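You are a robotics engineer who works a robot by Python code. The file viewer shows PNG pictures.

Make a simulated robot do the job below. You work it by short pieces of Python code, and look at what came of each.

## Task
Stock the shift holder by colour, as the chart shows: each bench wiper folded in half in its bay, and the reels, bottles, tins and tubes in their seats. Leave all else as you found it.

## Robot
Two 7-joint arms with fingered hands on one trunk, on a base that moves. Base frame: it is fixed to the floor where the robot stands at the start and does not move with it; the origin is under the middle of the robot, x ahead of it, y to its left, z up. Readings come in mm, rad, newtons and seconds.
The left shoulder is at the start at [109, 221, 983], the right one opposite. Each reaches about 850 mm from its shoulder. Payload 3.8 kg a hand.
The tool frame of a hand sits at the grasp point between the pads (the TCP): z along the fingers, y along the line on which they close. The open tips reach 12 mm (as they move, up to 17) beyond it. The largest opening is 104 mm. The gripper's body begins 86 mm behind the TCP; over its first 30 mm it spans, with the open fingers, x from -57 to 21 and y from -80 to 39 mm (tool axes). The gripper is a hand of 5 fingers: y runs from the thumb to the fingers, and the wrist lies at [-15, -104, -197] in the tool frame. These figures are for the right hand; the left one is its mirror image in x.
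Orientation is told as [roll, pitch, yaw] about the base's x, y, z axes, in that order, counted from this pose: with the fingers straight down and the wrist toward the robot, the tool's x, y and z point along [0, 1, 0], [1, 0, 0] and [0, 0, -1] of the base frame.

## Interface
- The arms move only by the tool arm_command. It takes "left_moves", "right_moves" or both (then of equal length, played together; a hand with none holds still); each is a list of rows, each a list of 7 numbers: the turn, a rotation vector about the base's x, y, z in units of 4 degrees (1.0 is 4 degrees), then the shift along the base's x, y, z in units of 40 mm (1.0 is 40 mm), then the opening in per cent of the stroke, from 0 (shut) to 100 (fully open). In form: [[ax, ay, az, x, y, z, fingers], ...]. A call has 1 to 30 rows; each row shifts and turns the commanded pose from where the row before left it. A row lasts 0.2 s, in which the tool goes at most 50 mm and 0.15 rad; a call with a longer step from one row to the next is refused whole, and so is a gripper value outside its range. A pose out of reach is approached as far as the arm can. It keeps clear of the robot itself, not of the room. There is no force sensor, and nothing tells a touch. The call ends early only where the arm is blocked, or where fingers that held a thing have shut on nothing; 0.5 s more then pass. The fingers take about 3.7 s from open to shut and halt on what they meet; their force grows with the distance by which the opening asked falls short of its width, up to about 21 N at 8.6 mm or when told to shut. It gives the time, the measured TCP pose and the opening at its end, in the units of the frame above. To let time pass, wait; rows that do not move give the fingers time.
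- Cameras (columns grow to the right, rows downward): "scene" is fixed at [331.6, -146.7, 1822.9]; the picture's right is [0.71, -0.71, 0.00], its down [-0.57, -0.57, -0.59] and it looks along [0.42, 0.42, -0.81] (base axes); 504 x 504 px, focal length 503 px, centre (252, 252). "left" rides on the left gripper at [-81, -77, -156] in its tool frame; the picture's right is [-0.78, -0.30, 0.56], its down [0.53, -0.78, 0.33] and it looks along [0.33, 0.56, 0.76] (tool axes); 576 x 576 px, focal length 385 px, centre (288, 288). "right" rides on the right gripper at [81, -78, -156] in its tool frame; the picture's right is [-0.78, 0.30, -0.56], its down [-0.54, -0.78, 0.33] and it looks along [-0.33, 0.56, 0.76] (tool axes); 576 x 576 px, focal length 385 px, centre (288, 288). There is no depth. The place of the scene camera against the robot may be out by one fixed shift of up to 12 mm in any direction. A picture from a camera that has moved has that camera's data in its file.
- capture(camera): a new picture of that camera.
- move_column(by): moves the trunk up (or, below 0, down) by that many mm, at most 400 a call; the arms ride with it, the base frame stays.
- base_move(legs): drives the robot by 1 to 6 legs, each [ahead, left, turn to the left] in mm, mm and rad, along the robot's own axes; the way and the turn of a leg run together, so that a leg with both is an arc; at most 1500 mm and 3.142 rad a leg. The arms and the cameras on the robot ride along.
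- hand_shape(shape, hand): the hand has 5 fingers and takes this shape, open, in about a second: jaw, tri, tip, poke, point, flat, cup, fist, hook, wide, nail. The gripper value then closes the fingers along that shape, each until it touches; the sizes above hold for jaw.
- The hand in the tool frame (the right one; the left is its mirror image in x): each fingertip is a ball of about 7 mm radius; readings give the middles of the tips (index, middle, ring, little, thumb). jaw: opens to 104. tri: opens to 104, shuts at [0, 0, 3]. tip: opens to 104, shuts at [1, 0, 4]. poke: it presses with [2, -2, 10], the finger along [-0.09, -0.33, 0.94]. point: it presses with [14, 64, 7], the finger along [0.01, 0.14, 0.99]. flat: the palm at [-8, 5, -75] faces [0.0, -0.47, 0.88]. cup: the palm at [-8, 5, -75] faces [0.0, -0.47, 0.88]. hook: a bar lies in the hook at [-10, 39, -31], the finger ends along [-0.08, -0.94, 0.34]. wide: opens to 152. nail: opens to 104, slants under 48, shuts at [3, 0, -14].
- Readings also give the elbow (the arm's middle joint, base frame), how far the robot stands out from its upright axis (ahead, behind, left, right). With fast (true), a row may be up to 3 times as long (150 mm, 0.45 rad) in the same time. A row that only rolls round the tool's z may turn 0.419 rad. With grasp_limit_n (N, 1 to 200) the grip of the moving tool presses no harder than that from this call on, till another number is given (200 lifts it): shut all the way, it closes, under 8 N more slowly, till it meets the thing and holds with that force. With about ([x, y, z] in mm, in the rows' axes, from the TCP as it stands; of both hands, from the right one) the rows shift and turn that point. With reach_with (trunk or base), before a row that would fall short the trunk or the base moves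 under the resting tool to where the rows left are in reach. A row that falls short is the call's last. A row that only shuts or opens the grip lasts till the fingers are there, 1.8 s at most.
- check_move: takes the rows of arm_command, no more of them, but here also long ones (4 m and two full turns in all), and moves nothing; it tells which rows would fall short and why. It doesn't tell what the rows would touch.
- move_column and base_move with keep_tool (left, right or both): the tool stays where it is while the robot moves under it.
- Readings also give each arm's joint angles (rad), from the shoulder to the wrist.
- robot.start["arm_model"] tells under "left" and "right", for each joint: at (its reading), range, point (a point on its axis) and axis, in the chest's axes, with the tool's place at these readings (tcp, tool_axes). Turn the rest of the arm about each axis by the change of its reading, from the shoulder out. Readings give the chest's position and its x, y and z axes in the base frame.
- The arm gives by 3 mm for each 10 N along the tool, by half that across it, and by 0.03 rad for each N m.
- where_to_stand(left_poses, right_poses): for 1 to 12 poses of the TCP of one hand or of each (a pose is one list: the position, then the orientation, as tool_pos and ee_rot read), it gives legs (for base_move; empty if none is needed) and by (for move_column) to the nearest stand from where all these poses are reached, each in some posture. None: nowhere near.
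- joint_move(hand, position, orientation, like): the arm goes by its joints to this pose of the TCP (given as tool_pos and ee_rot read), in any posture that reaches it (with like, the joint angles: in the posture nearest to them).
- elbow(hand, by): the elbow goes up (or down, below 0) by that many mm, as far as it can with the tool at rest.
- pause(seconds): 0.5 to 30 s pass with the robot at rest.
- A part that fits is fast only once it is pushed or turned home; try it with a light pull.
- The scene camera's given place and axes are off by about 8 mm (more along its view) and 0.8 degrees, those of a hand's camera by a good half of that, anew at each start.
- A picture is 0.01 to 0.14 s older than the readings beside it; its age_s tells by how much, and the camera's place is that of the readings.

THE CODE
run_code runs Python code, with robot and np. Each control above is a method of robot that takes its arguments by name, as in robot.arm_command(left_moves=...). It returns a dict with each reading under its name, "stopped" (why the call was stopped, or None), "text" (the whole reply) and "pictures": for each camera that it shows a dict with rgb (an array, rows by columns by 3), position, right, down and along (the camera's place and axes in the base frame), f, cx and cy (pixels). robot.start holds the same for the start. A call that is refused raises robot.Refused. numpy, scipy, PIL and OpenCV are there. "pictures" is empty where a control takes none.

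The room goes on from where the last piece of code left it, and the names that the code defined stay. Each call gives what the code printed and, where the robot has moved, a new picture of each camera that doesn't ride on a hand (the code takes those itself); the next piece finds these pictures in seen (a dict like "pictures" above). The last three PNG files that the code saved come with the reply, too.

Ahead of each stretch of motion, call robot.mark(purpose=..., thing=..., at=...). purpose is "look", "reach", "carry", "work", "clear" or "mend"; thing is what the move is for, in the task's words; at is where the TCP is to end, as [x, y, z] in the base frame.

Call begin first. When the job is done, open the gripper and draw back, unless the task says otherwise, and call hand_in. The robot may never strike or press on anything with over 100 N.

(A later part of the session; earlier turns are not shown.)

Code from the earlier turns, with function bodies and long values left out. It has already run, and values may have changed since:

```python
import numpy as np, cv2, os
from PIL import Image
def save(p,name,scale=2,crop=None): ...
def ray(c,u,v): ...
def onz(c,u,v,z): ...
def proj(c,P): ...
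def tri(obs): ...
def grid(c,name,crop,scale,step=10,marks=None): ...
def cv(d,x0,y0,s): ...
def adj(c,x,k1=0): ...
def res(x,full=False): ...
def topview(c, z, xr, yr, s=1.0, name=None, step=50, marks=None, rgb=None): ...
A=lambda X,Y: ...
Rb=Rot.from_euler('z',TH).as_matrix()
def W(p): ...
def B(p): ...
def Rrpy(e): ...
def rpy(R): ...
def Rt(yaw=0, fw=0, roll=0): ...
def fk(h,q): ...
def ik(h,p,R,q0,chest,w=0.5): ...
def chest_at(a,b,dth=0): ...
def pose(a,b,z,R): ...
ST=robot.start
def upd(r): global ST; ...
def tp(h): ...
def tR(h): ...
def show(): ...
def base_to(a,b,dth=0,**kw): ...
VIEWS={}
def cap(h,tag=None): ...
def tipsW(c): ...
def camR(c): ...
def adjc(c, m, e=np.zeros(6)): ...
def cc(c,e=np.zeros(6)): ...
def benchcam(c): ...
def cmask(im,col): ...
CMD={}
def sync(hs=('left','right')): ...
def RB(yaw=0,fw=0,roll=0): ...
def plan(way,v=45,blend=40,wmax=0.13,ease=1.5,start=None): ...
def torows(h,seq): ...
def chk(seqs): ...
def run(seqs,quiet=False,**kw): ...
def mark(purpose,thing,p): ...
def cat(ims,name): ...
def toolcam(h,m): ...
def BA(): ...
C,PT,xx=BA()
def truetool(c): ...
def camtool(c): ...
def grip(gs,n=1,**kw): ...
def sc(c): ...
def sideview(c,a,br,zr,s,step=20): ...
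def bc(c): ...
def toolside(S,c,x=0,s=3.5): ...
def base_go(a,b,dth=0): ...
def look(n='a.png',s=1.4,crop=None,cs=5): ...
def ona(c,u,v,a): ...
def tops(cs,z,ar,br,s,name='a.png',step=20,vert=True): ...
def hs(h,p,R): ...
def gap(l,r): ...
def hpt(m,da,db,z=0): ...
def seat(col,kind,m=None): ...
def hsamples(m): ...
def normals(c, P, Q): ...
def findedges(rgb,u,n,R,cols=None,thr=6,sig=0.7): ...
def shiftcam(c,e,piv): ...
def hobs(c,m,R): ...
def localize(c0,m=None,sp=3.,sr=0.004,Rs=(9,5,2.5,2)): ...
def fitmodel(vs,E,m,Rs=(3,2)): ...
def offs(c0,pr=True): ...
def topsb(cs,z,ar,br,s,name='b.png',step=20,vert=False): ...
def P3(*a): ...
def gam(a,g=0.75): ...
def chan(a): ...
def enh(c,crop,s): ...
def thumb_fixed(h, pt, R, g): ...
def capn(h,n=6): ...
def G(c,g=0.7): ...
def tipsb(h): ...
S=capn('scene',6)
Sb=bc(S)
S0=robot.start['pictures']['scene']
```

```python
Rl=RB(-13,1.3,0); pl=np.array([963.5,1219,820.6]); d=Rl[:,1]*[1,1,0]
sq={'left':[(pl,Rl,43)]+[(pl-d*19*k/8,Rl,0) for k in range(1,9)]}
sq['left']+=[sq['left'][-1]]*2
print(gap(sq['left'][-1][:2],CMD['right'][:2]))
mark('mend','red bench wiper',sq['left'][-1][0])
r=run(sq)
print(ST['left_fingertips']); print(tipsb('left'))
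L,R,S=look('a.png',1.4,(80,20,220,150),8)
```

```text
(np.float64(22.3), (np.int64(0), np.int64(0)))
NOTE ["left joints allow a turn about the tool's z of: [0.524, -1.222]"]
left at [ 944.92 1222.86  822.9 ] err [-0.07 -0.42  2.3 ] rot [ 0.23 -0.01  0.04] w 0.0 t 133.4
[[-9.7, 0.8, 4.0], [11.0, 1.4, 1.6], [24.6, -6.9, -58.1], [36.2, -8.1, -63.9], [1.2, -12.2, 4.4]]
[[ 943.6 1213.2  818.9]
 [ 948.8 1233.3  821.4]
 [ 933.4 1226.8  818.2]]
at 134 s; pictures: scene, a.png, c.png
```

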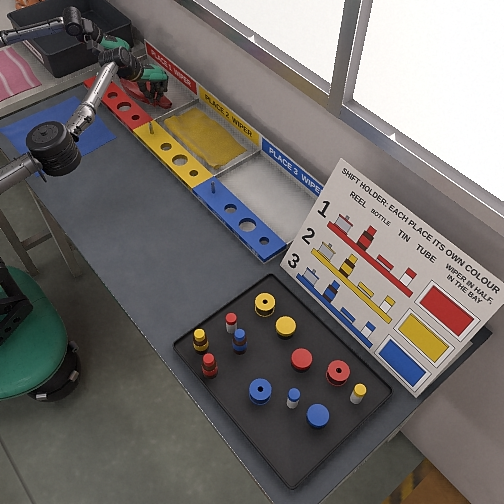

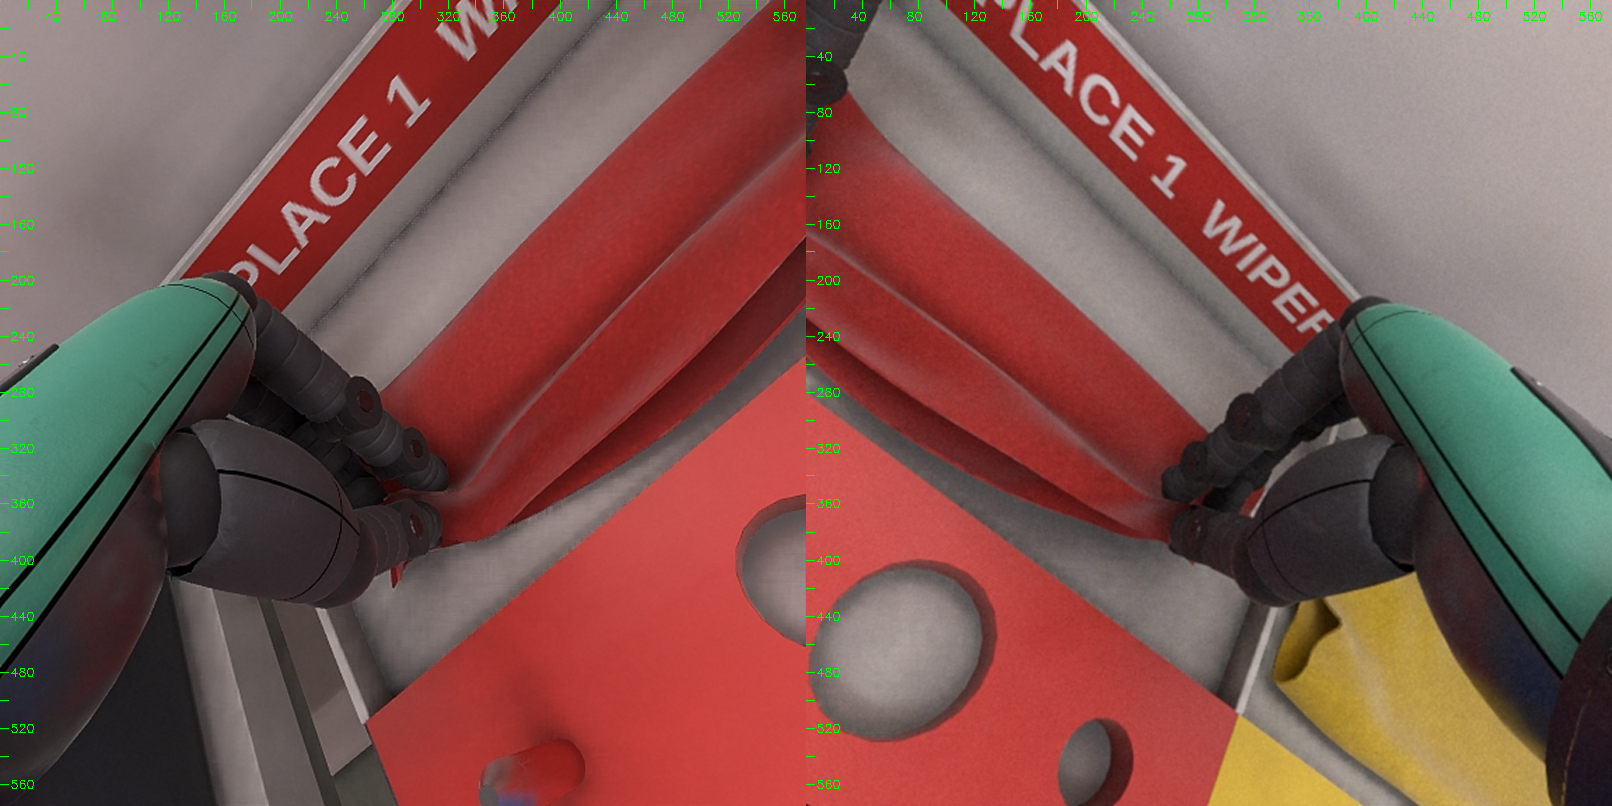

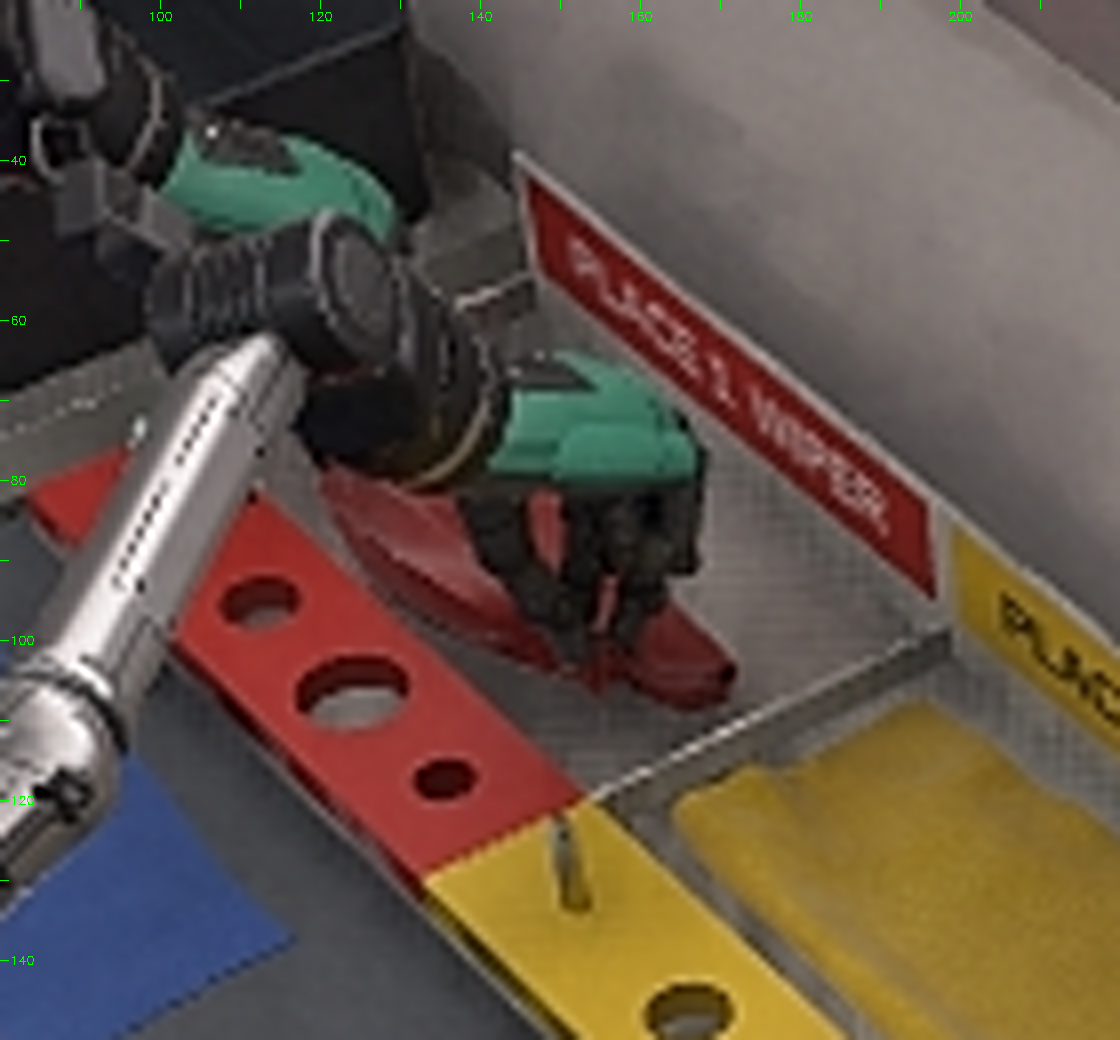

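```python
way={'left':[((950,1223,850),RB(-13,3,0),0),((975,1222,895),RB(-13,8,0),0),((1012,1220,912),RB(-13,15,0),0)],
     'right':[((945,1044,856),RB(12,3,0),0),((975,1041,894),RB(13,8,0),0),((1012,1038,911),RB(13,15,0),0)]}
sq=plan(way,v=[14,18,18],blend=15)
print([gap((l[0],l[1]),(r[0],r[1]))[0] for l,r in zip(sq['left'],sq['right'])])
r=chk(sq)
if 'every row is in reach' in r['text']:
    mark('mend','red bench wiper',(1012,1038,911))
    r=run(sq)
    print(ST['left_fingertips'],ST['right_fingertips'])
    L,R,S=look('a.png',1.4,(80,20,220,150),8)
```

```text
[np.float64(22.4), np.float64(23.1), np.float64(24.8), np.float64(27.7), np.float64(30.8), np.float64(34.3), np.float64(38.0), np.float64(41.4), np.float64(42.6)]
9 rows: right hand would fall short: row 8 (row 8: the arm is stretched; short by 7.0 mm and 0.017 rad; the last pose is in reach with the trunk moved by -50.0 mm; with reach_with the robot looks for a place from which the rows are in reach)
left fingertips at the last pose, as now bent (base frame): [[1133.0, 1099.0, 909.0], [1136.0, 1121.0, 911.0], [1120.0, 1140.0, 968.0], [1121.0, 1151.0, 974.0], [1124.0, 1112.0, 905.0]]
right fingertips at the last pose, as now bent (base frame): [[1113.0, 938.0, 908.0], [1118.0, 919.0, 907.0], [1096.0, 900.0, 973.0], [1096.0, 888.0, 977.0], [1102.0, 926.0, 904.0]]
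at 134 s; pictures: scene
```

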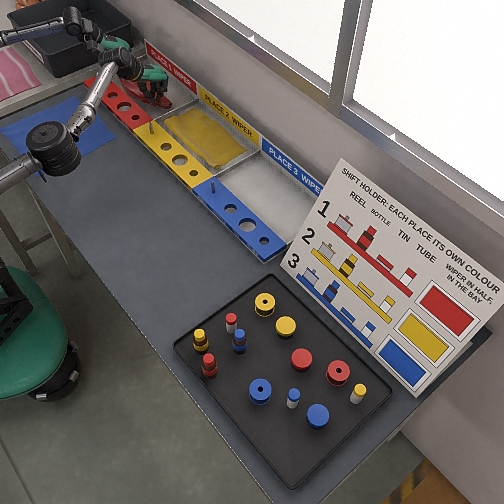

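```python
way={'left':[((950,1223,850),RB(-12,4,0),0),((975,1222,895),RB(-10,13,0),0),((1014,1220,908),RB(-9,23,0),0)],
     'right':[((945,1044,856),RB(10,4,0),0),((975,1041,894),RB(9,13,0),0),((1014,1038,907),RB(8,23,0),0)]}
sq=plan(way,v=[14,18,18],blend=15)
print([gap((l[0],l[1]),(r[0],r[1]))[0] for l,r in zip(sq['left'],sq['right'])])
r=chk(sq)
if 'every row is in reach' in r['text']:
    mark('mend','red bench wiper',(1014,1038,907))
    r=run(sq)
    print(ST['left_fingertips'],ST['right_fingertips'])
    L,R,S=look('a.png',1.4,(80,20,220,150),8)
```

```text
[np.float64(21.8), np.float64(20.6), np.float64(20.5), np.float64(21.5), np.float64(22.8), np.float64(24.2), np.float64(25.6), np.float64(26.7), np.float64(27.0)]
9 rows: every row is in reach
left fingertips at the last pose, as now bent (base frame): [[1136.0, 1099.0, 905.0], [1138.0, 1121.0, 906.0], [1113.0, 1141.0, 960.0], [1112.0, 1152.0, 965.0], [1127.0, 1111.0, 900.0]]
right fingertips at the last pose, as now bent (base frame): [[1117.0, 938.0, 904.0], [1120.0, 918.0, 903.0], [1088.0, 901.0, 965.0], [1085.0, 889.0, 970.0], [1105.0, 927.0, 898.0]]
NOTE ["left joints allow a turn about the tool's z of: [0.524, -1.047]", "right joints allow a turn about the tool's z of: [0.524, -0.175]"]
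left at [1014.59 1220.05  907.8 ] err [ 0.59  0.05 -0.2 ] rot [ 0.09 -0.11 -0.03] w 0.0 t 136.0
right at [1013.64 1037.77  907.1 ] err [-0.36 -0.23  0.1 ] rot [-0.12  0.12  0.3 ] w 0.0 t 136.0
[[-9.3, 2.3, 3.3], [11.1, 0.2, 1.8], [25.5, -3.4, -66.4], [37.9, -5.2, -70.0], [-0.8, -9.8, 3.4]] [[10.8, 0.3, 2.6], [-8.9, 2.5, 4.4], [-24.9, -3.6, -65.1], [-36.8, -4.9, -69.8], [1.3, -13.7, 4.3]]
at 136 s; pictures: scene, a.png, c.png
```

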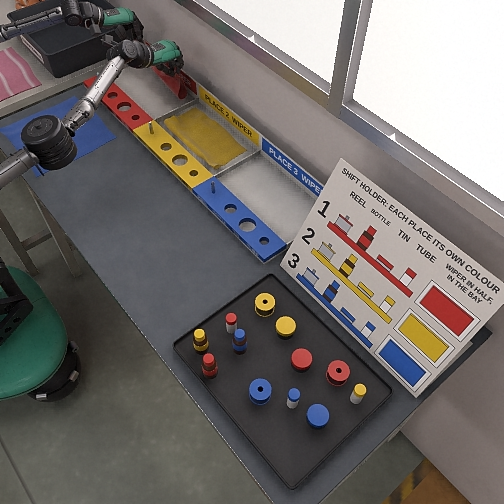

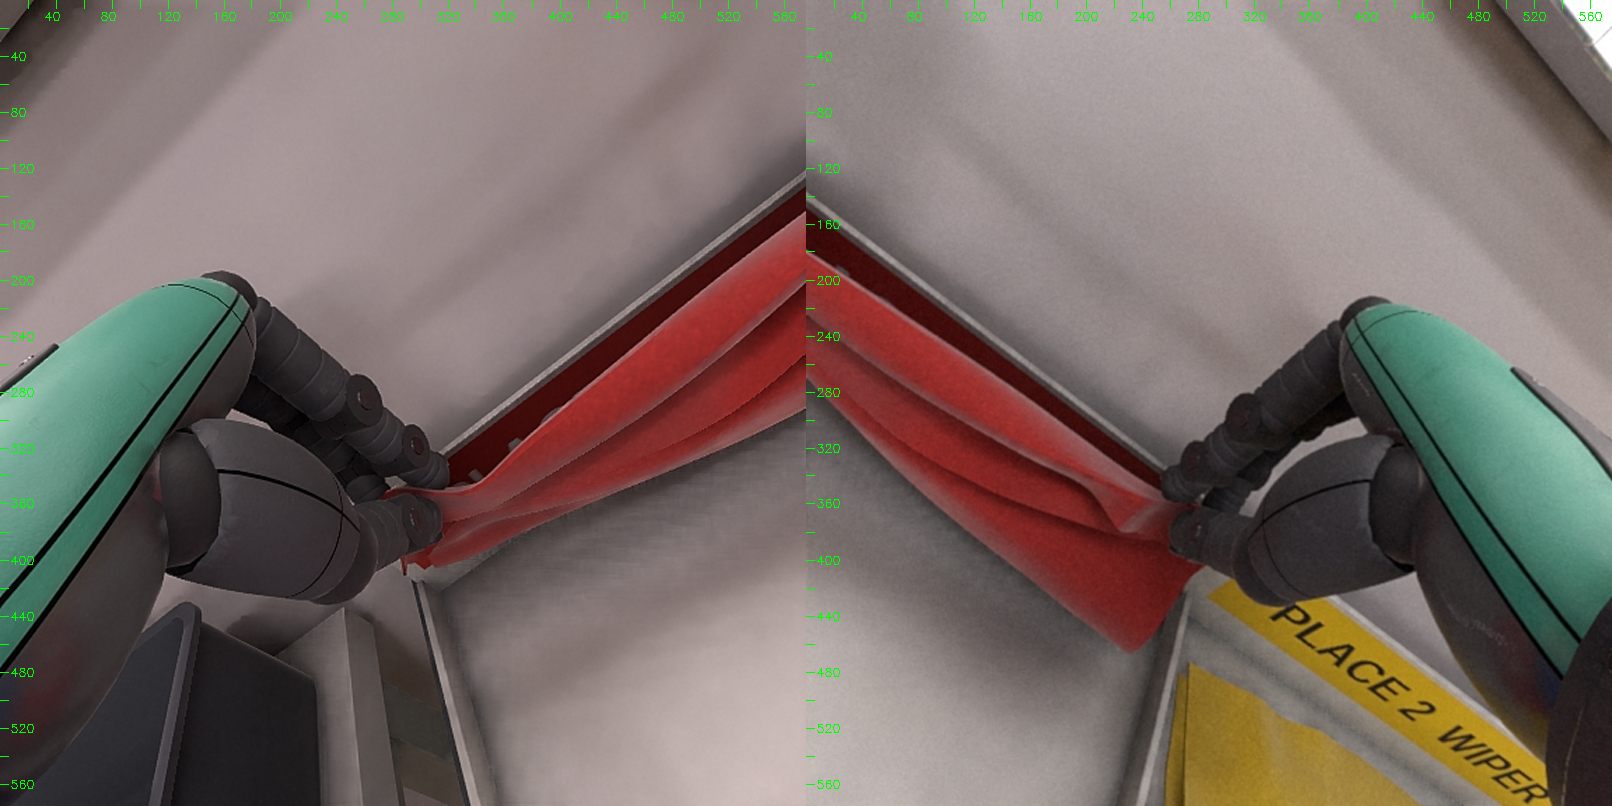

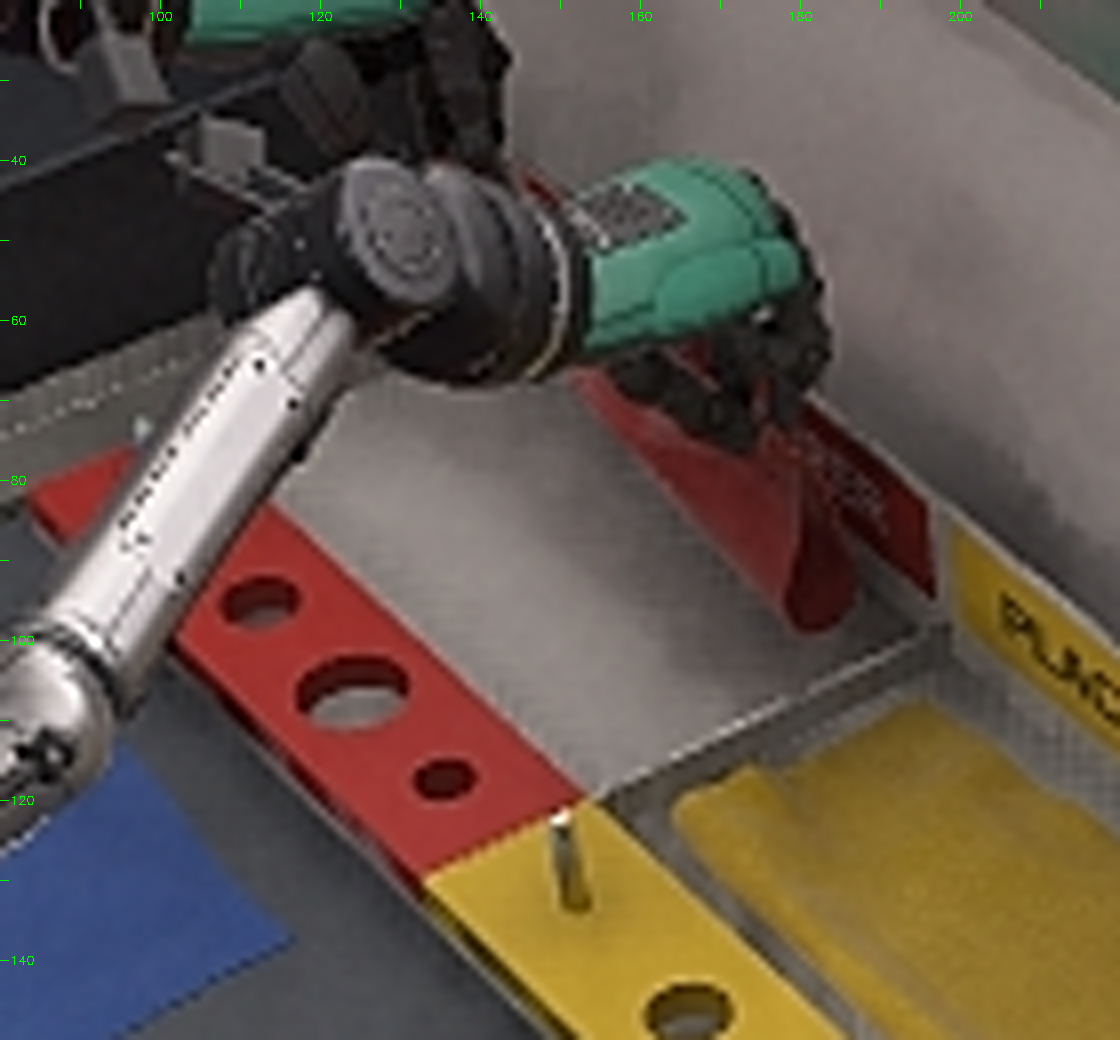

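```python
L=capn('left',4);R=capn('right',4);S=capn('scene',6)
ims=[sideview(bc(G(c)),1010,(980,1290),(790,930),4) for c in (L,R,S)]
Image.fromarray(np.vstack(ims)).save('b.png')
grid(G(L,.6),'a.png',(240,290,480,450),6,20)
print(bc(L)['position'],bc(R)['position'])
```

```text
[ 873.19 1166.43 1013.27] [ 867.52 1097.45 1022.32]
at 136 s; pictures: b.png, a.png
```

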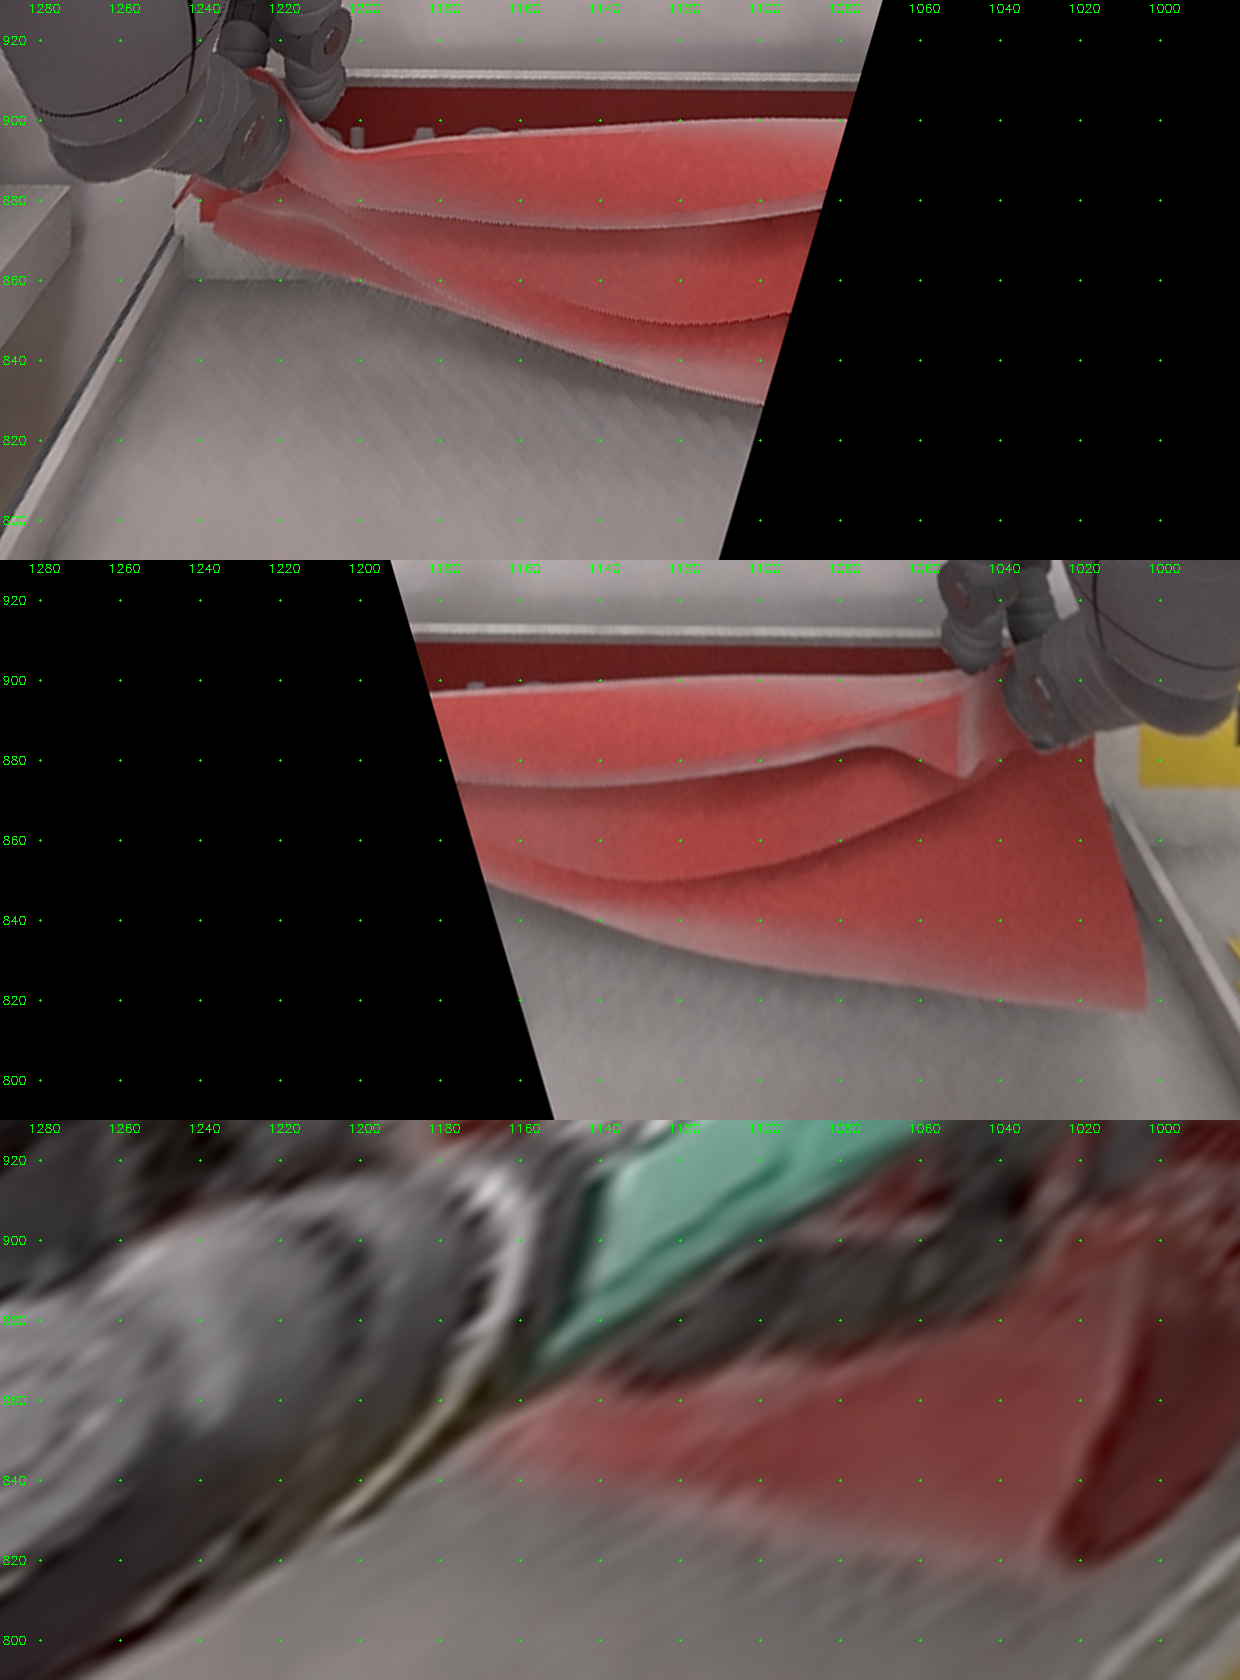

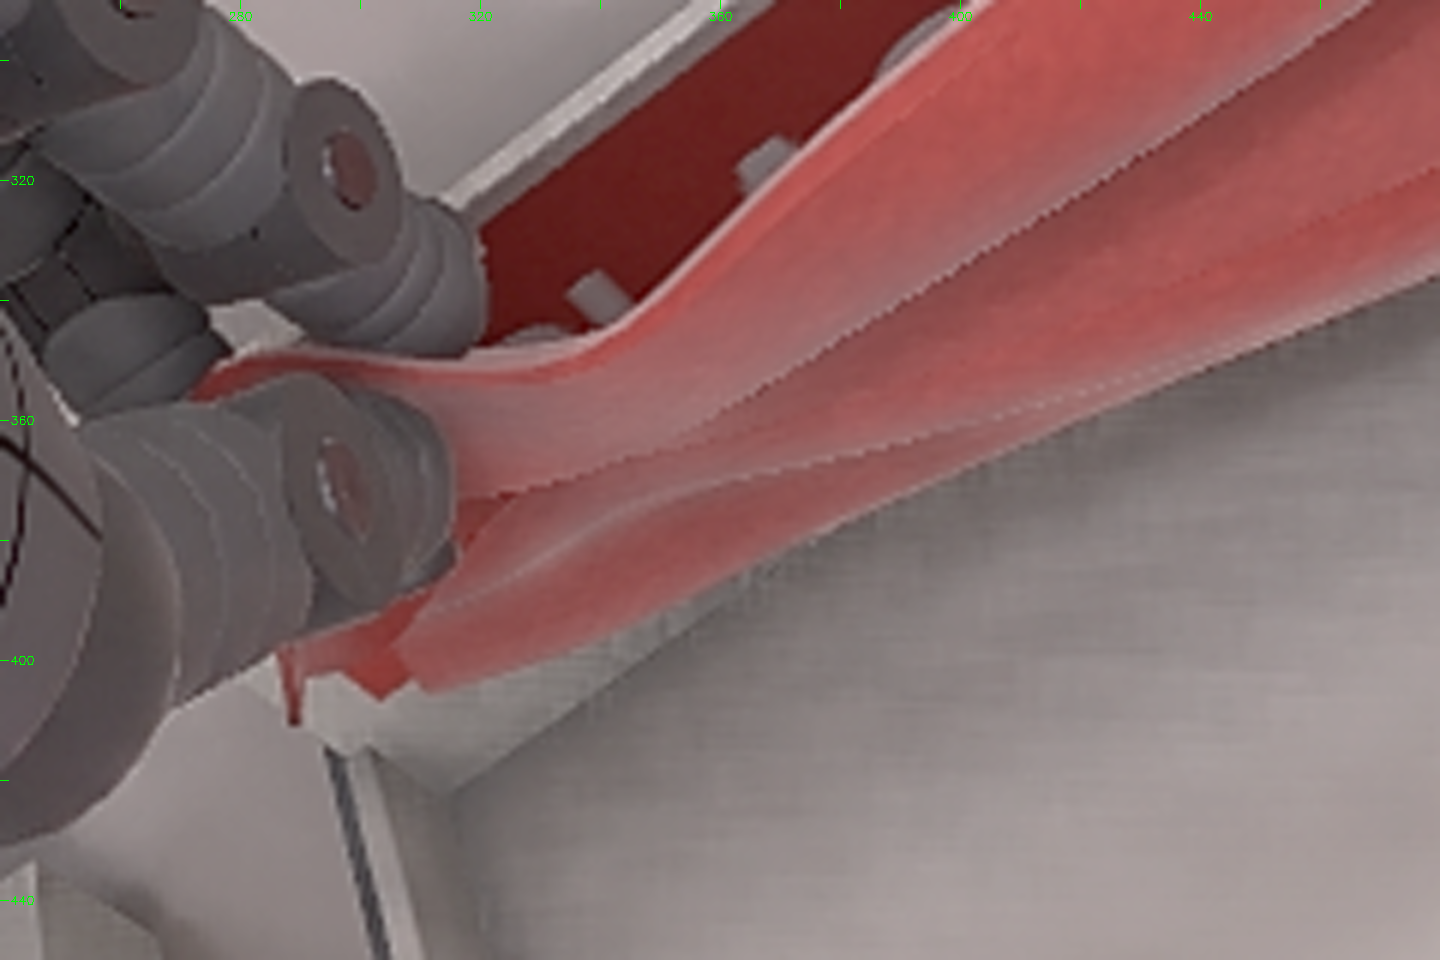

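```python
way={'left':[((968,1221,928),RB(-10,6,0),0)],'right':[((968,1037,925),RB(9,6,0),0)]}
sq=plan(way,v=22,ease=1)
print([gap((l[0],l[1]),(r[0],r[1]))[0] for l,r in zip(sq['left'],sq['right'])])
r=chk(sq)
if 'every row is in reach' in r['text']:
    mark('mend','red bench wiper',(968,1037,925))
    r=run(sq)
    print(ST['left_fingertips'],ST['right_fingertips'])
    L,R,S=look('a.png',1.4,(80,20,220,150),8)
    ims=[sideview(bc(G(c)),968,(980,1290),(790,950),4) for c in (L,R)]
    Image.fromarray(np.vstack(ims)).save('b.png')
```

```text
[np.float64(26.4), np.float64(24.6), np.float64(22.4), np.float64(21.1)]
4 rows: every row is in reach
left fingertips at the last pose, as now bent (base frame): [[1090.0, 1104.0, 924.0], [1093.0, 1125.0, 927.0], [1086.0, 1142.0, 993.0], [1088.0, 1153.0, 997.0], [1080.0, 1116.0, 924.0]]
right fingertips at the last pose, as now bent (base frame): [[1070.0, 942.0, 922.0], [1074.0, 922.0, 920.0], [1061.0, 905.0, 989.0], [1060.0, 893.0, 994.0], [1058.0, 930.0, 920.0]]
NOTE ["left joints allow a turn about the tool's z of: [0.349, -0.873]", "right joints allow a turn about the tool's z of: [0.175, -0.175]"]
left at [ 968.29 1221.47  928.3 ] err [0.29 0.47 0.3 ] rot [-0.01 -0.07  0.13] w 0.0 t 137.5
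right at [ 967.47 1037.09  925.2 ] err [-0.53  0.09  0.2 ] rot [0.28 0.03 0.18] w 0.0 t 137.5
[[-9.3, 2.3, 3.3], [11.3, -0.6, 0.8], [25.5, -3.4, -66.4], [37.9, -5.2, -70.0], [-1.5, -10.1, 3.8]] [[10.8, 0.3, 2.6], [-8.9, 2.5, 4.4], [-24.9, -3.6, -65.1], [-36.8, -4.9, -69.8], [1.3, -13.7, 4.3]]
at 138 s; pictures: scene, a.png, c.png, b.png
```

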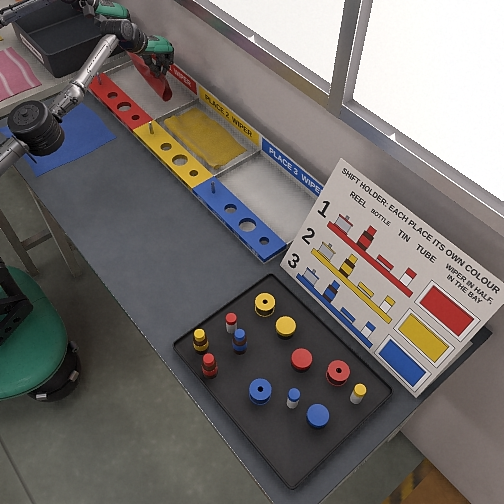

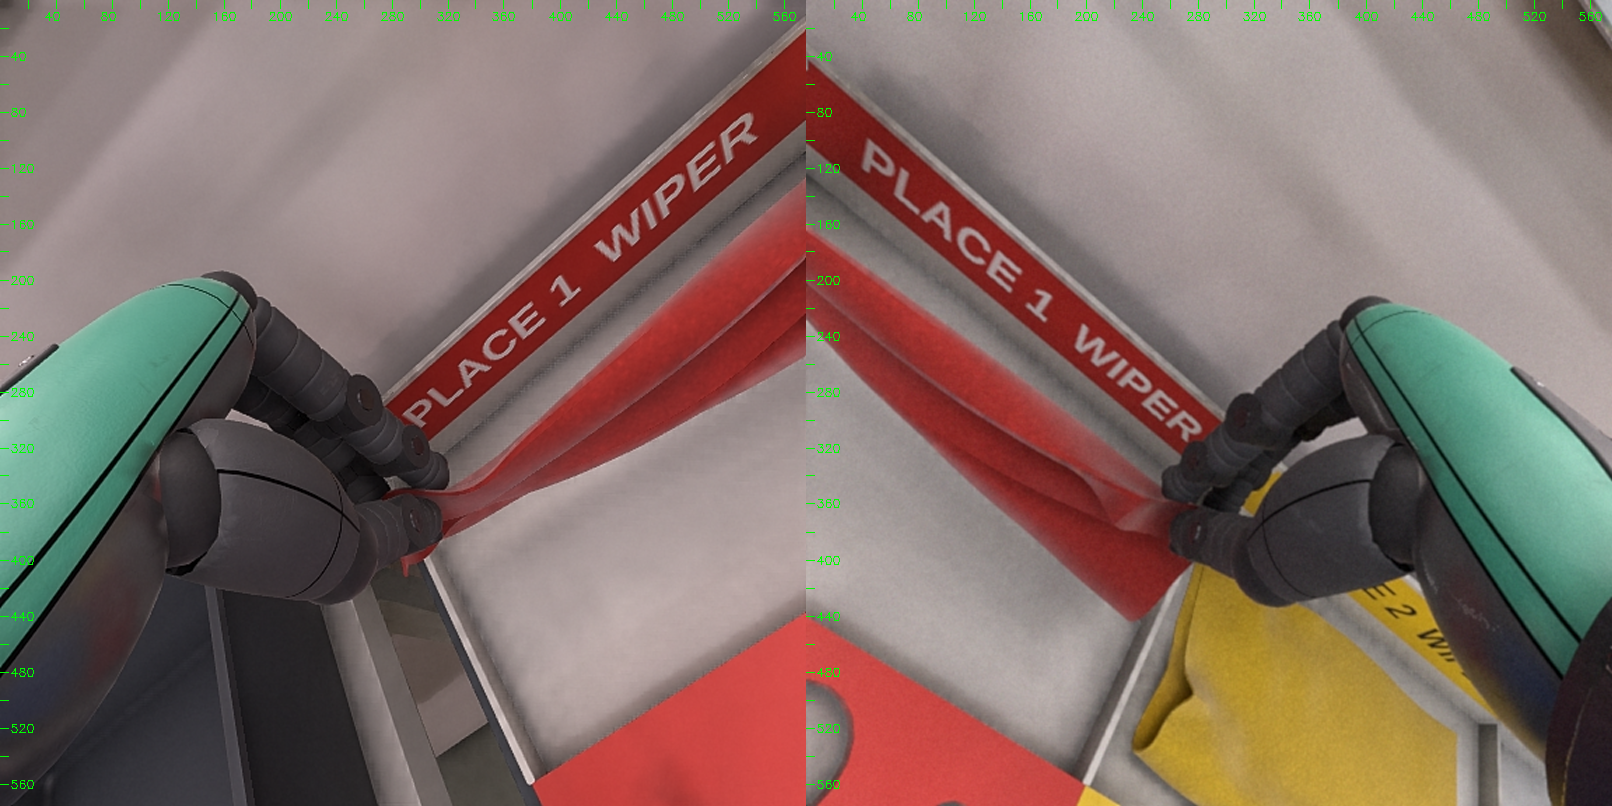

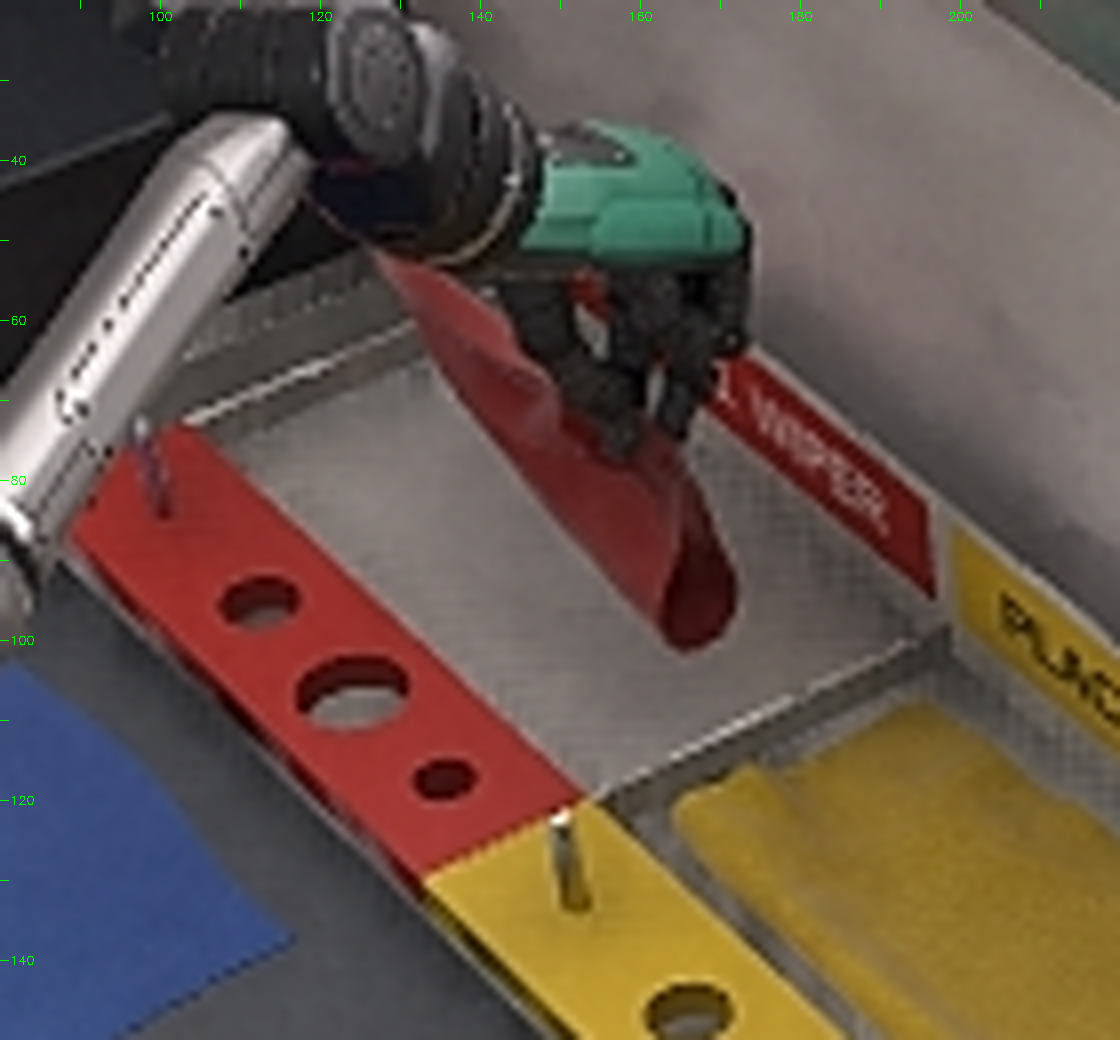

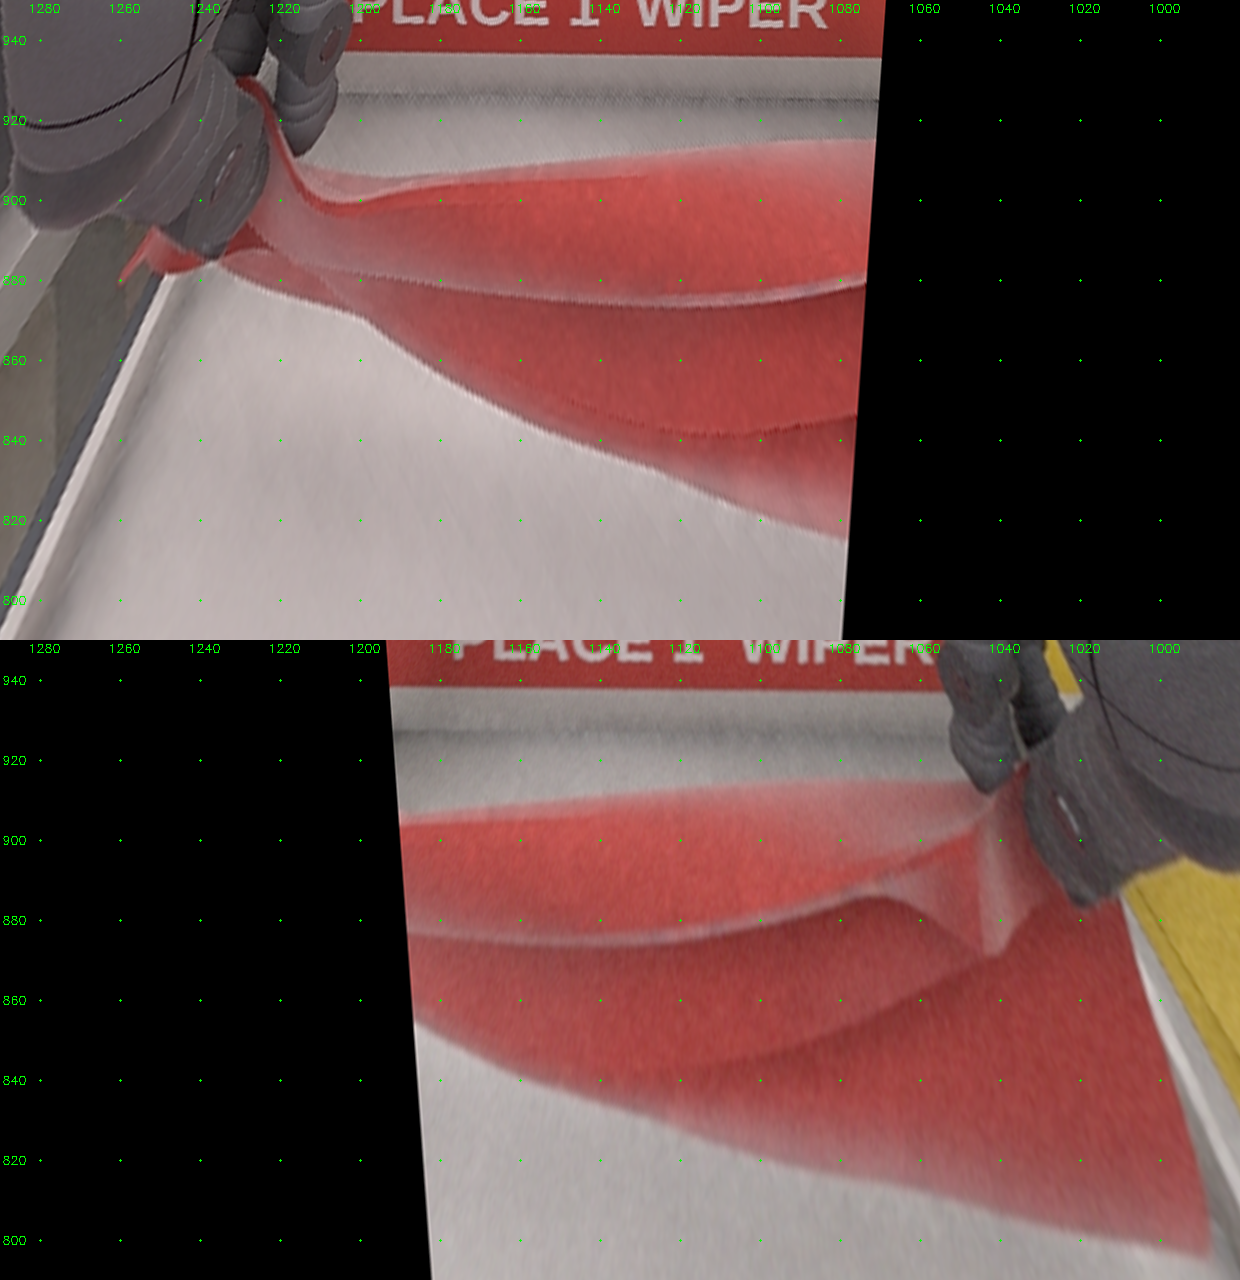

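```python
S=capn('scene',8); Sb=bc(S); L=capn('left',6)
P=np.array([[968,1224,920],[968,1033,920],[968,1250,845],[1010,1250,858],[968,1250,890],[968,1010,840],[950,1010,840],[985,1010,840]],float)
print(np.round(proj(Sb,P),1)); print(np.round(proj(bc(L),P),1))
grid(G(S,.6),'c.png',(105,10,185,110),12,5,marks=proj(Sb,P))
grid(G(L,.6),'a.png',(260,300,440,430),8,20)
```

```text
[[126.6  43.4]
 [161.4  72.7]
 [126.7  61.2]
 [137.2  52.9]
 [124.   48.5]
 [169.2  99.6]
 [164.2 101.9]
 [173.9  97.3]]
[[295.  353.8]
 [665.3  42.1]
 [332.6 412.5]
 [296.1 356.8]
 [291.9 397.8]
 [692.2 140.8]
 [732.9 155.2]
 [658.2 128.8]]
at 138 s; pictures: c.png, a.png
```

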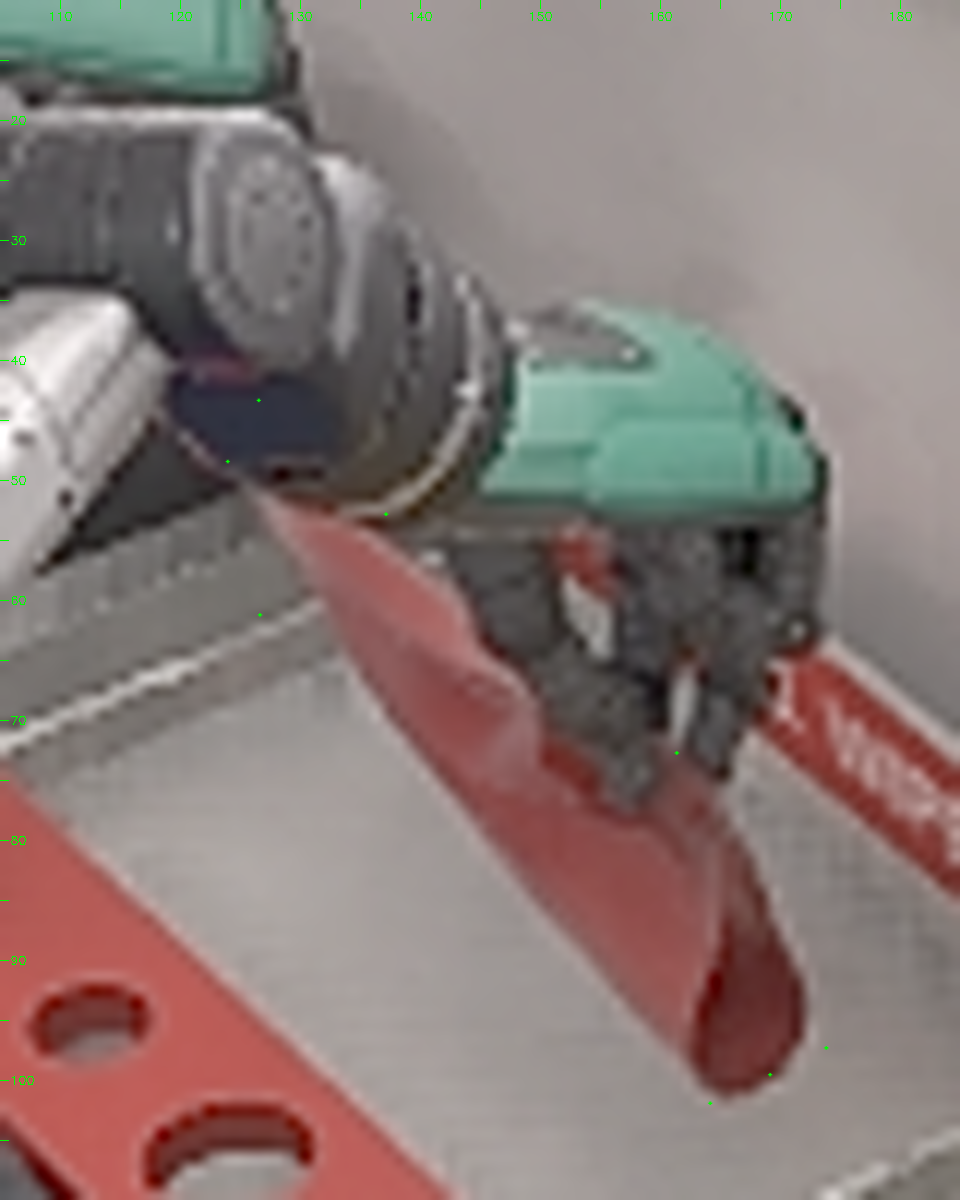

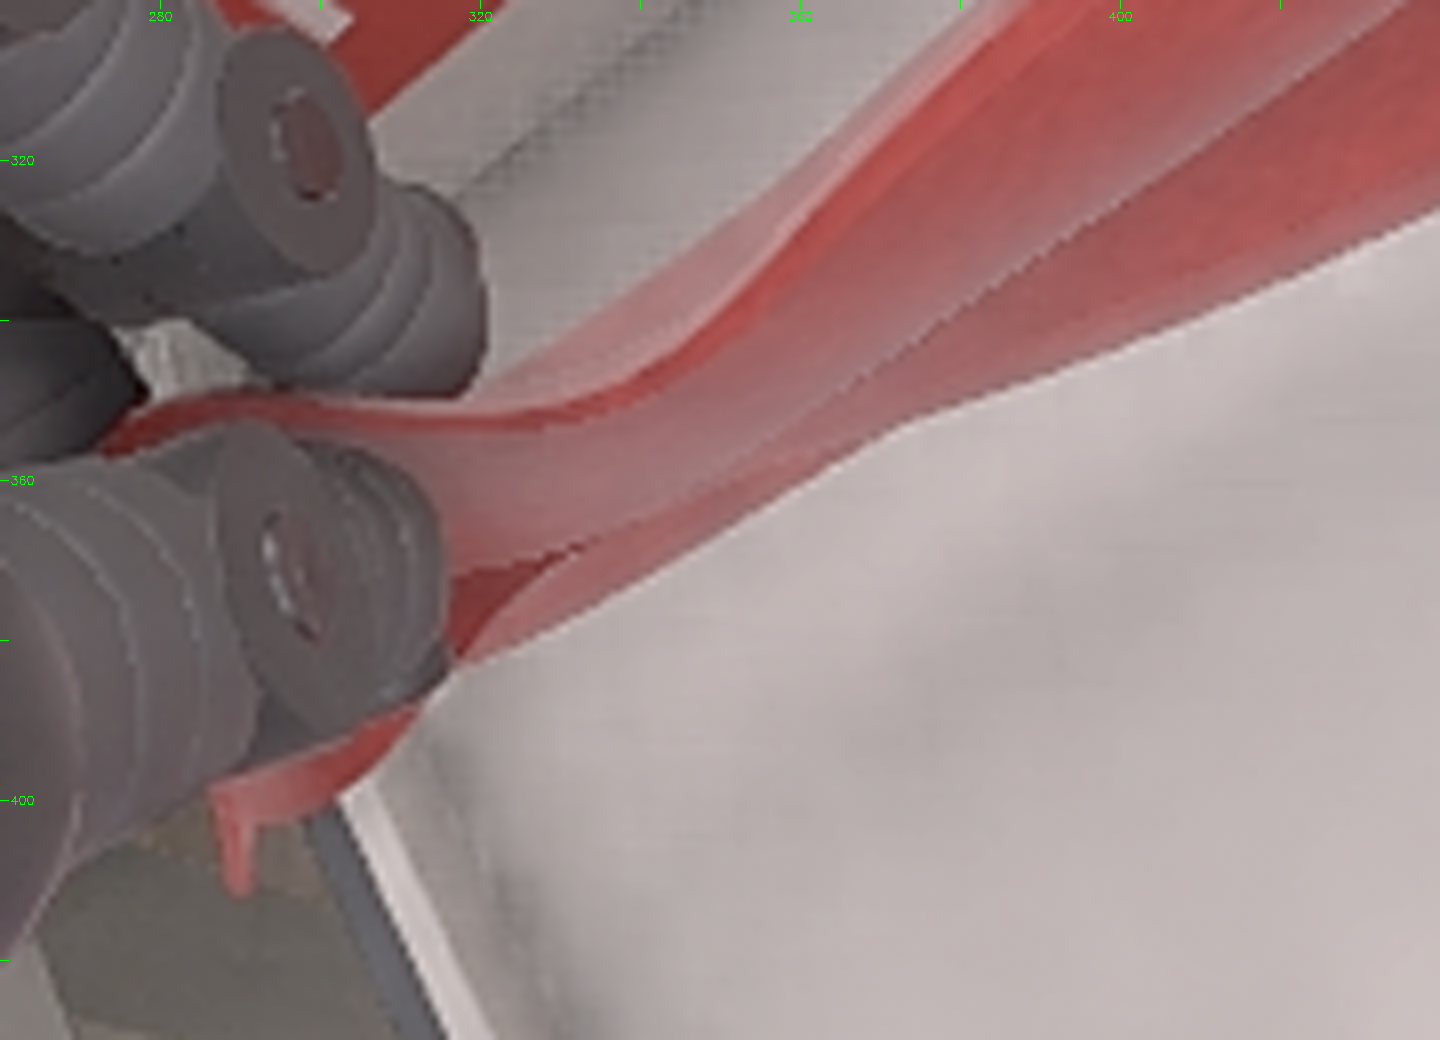

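```python
way={'left':[((1003,1220,905),RB(-9,20,0),0),((1000,1220,878),RB(-9,18,0),0),((966,1221,858),RB(-10,6,0),0),((962,1221,838),RB(-10,1,0),0)],
     'right':[((1029,1038,908),RB(7,26,0),0),((1022,1038,884),RB(7,23,0),0),((962,1037,858),RB(9,6,0),0),((957,1037,838),RB(9,1,0),0)]}
sq=plan(way,v=[24,14,16,12],blend=10)
print([gap((l[0],l[1]),(r[0],r[1]))[0] for l,r in zip(sq['left'],sq['right'])])
r=chk(sq)
if 'every row is in reach' in r['text']:
    mark('mend','red bench wiper',(957,1037,838))
    r=run(sq)
    print(ST['left_fingertips'],ST['right_fingertips'])
    L,R,S=look('a.png',1.4,(80,20,220,150),8)
    tops([G(L),G(R)],810,(880,1070),(960,1290),4,'b.png')
```

```text
[np.float64(21.8), np.float64(23.6), np.float64(25.7), np.float64(26.1), np.float64(24.8), np.float64(23.7), np.float64(22.9), np.float64(22.2), np.float64(21.5), np.float64(19.7), np.float64(17.5), np.float64(16.7)]
12 rows: every row is in reach
left fingertips at the last pose, as now bent (base frame): [[1084.0, 1105.0, 834.0], [1086.0, 1126.0, 837.0], [1086.0, 1140.0, 904.0], [1088.0, 1152.0, 908.0], [1074.0, 1117.0, 834.0]]
right fingertips at the last pose, as now bent (base frame): [[1059.0, 943.0, 835.0], [1063.0, 923.0, 833.0], [1055.0, 907.0, 903.0], [1055.0, 895.0, 908.0], [1046.0, 931.0, 834.0]]
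NOTE ["left joints allow a turn about the tool's z of: [0.349, -0.873]", "right joints allow a turn about the tool's z of: [0.349, -0.175]"]
left at [ 962.1  1221.02  837.9 ] err [ 0.1   0.02 -0.1 ] rot [-0.22  0.06  0.24] w 0.0 t 141.0
right at [ 957.35 1036.74  837.4 ] err [ 0.35 -0.26 -0.6 ] rot [ 0.13 -0.07  0.15] w 0.0 t 141.0
[[-9.3, 2.3, 3.3], [11.3, -0.6, 0.8], [25.5, -3.4, -66.4], [37.9, -5.2, -70.0], [-1.5, -10.1, 3.8]] [[10.8, 0.3, 2.6], [-9.8, 2.2, 4.4], [-24.9, -3.6, -65.1], [-36.8, -4.9, -69.8], [1.3, -13.7, 4.3]]
at 141 s; pictures: scene, a.png, c.png, b.png
```

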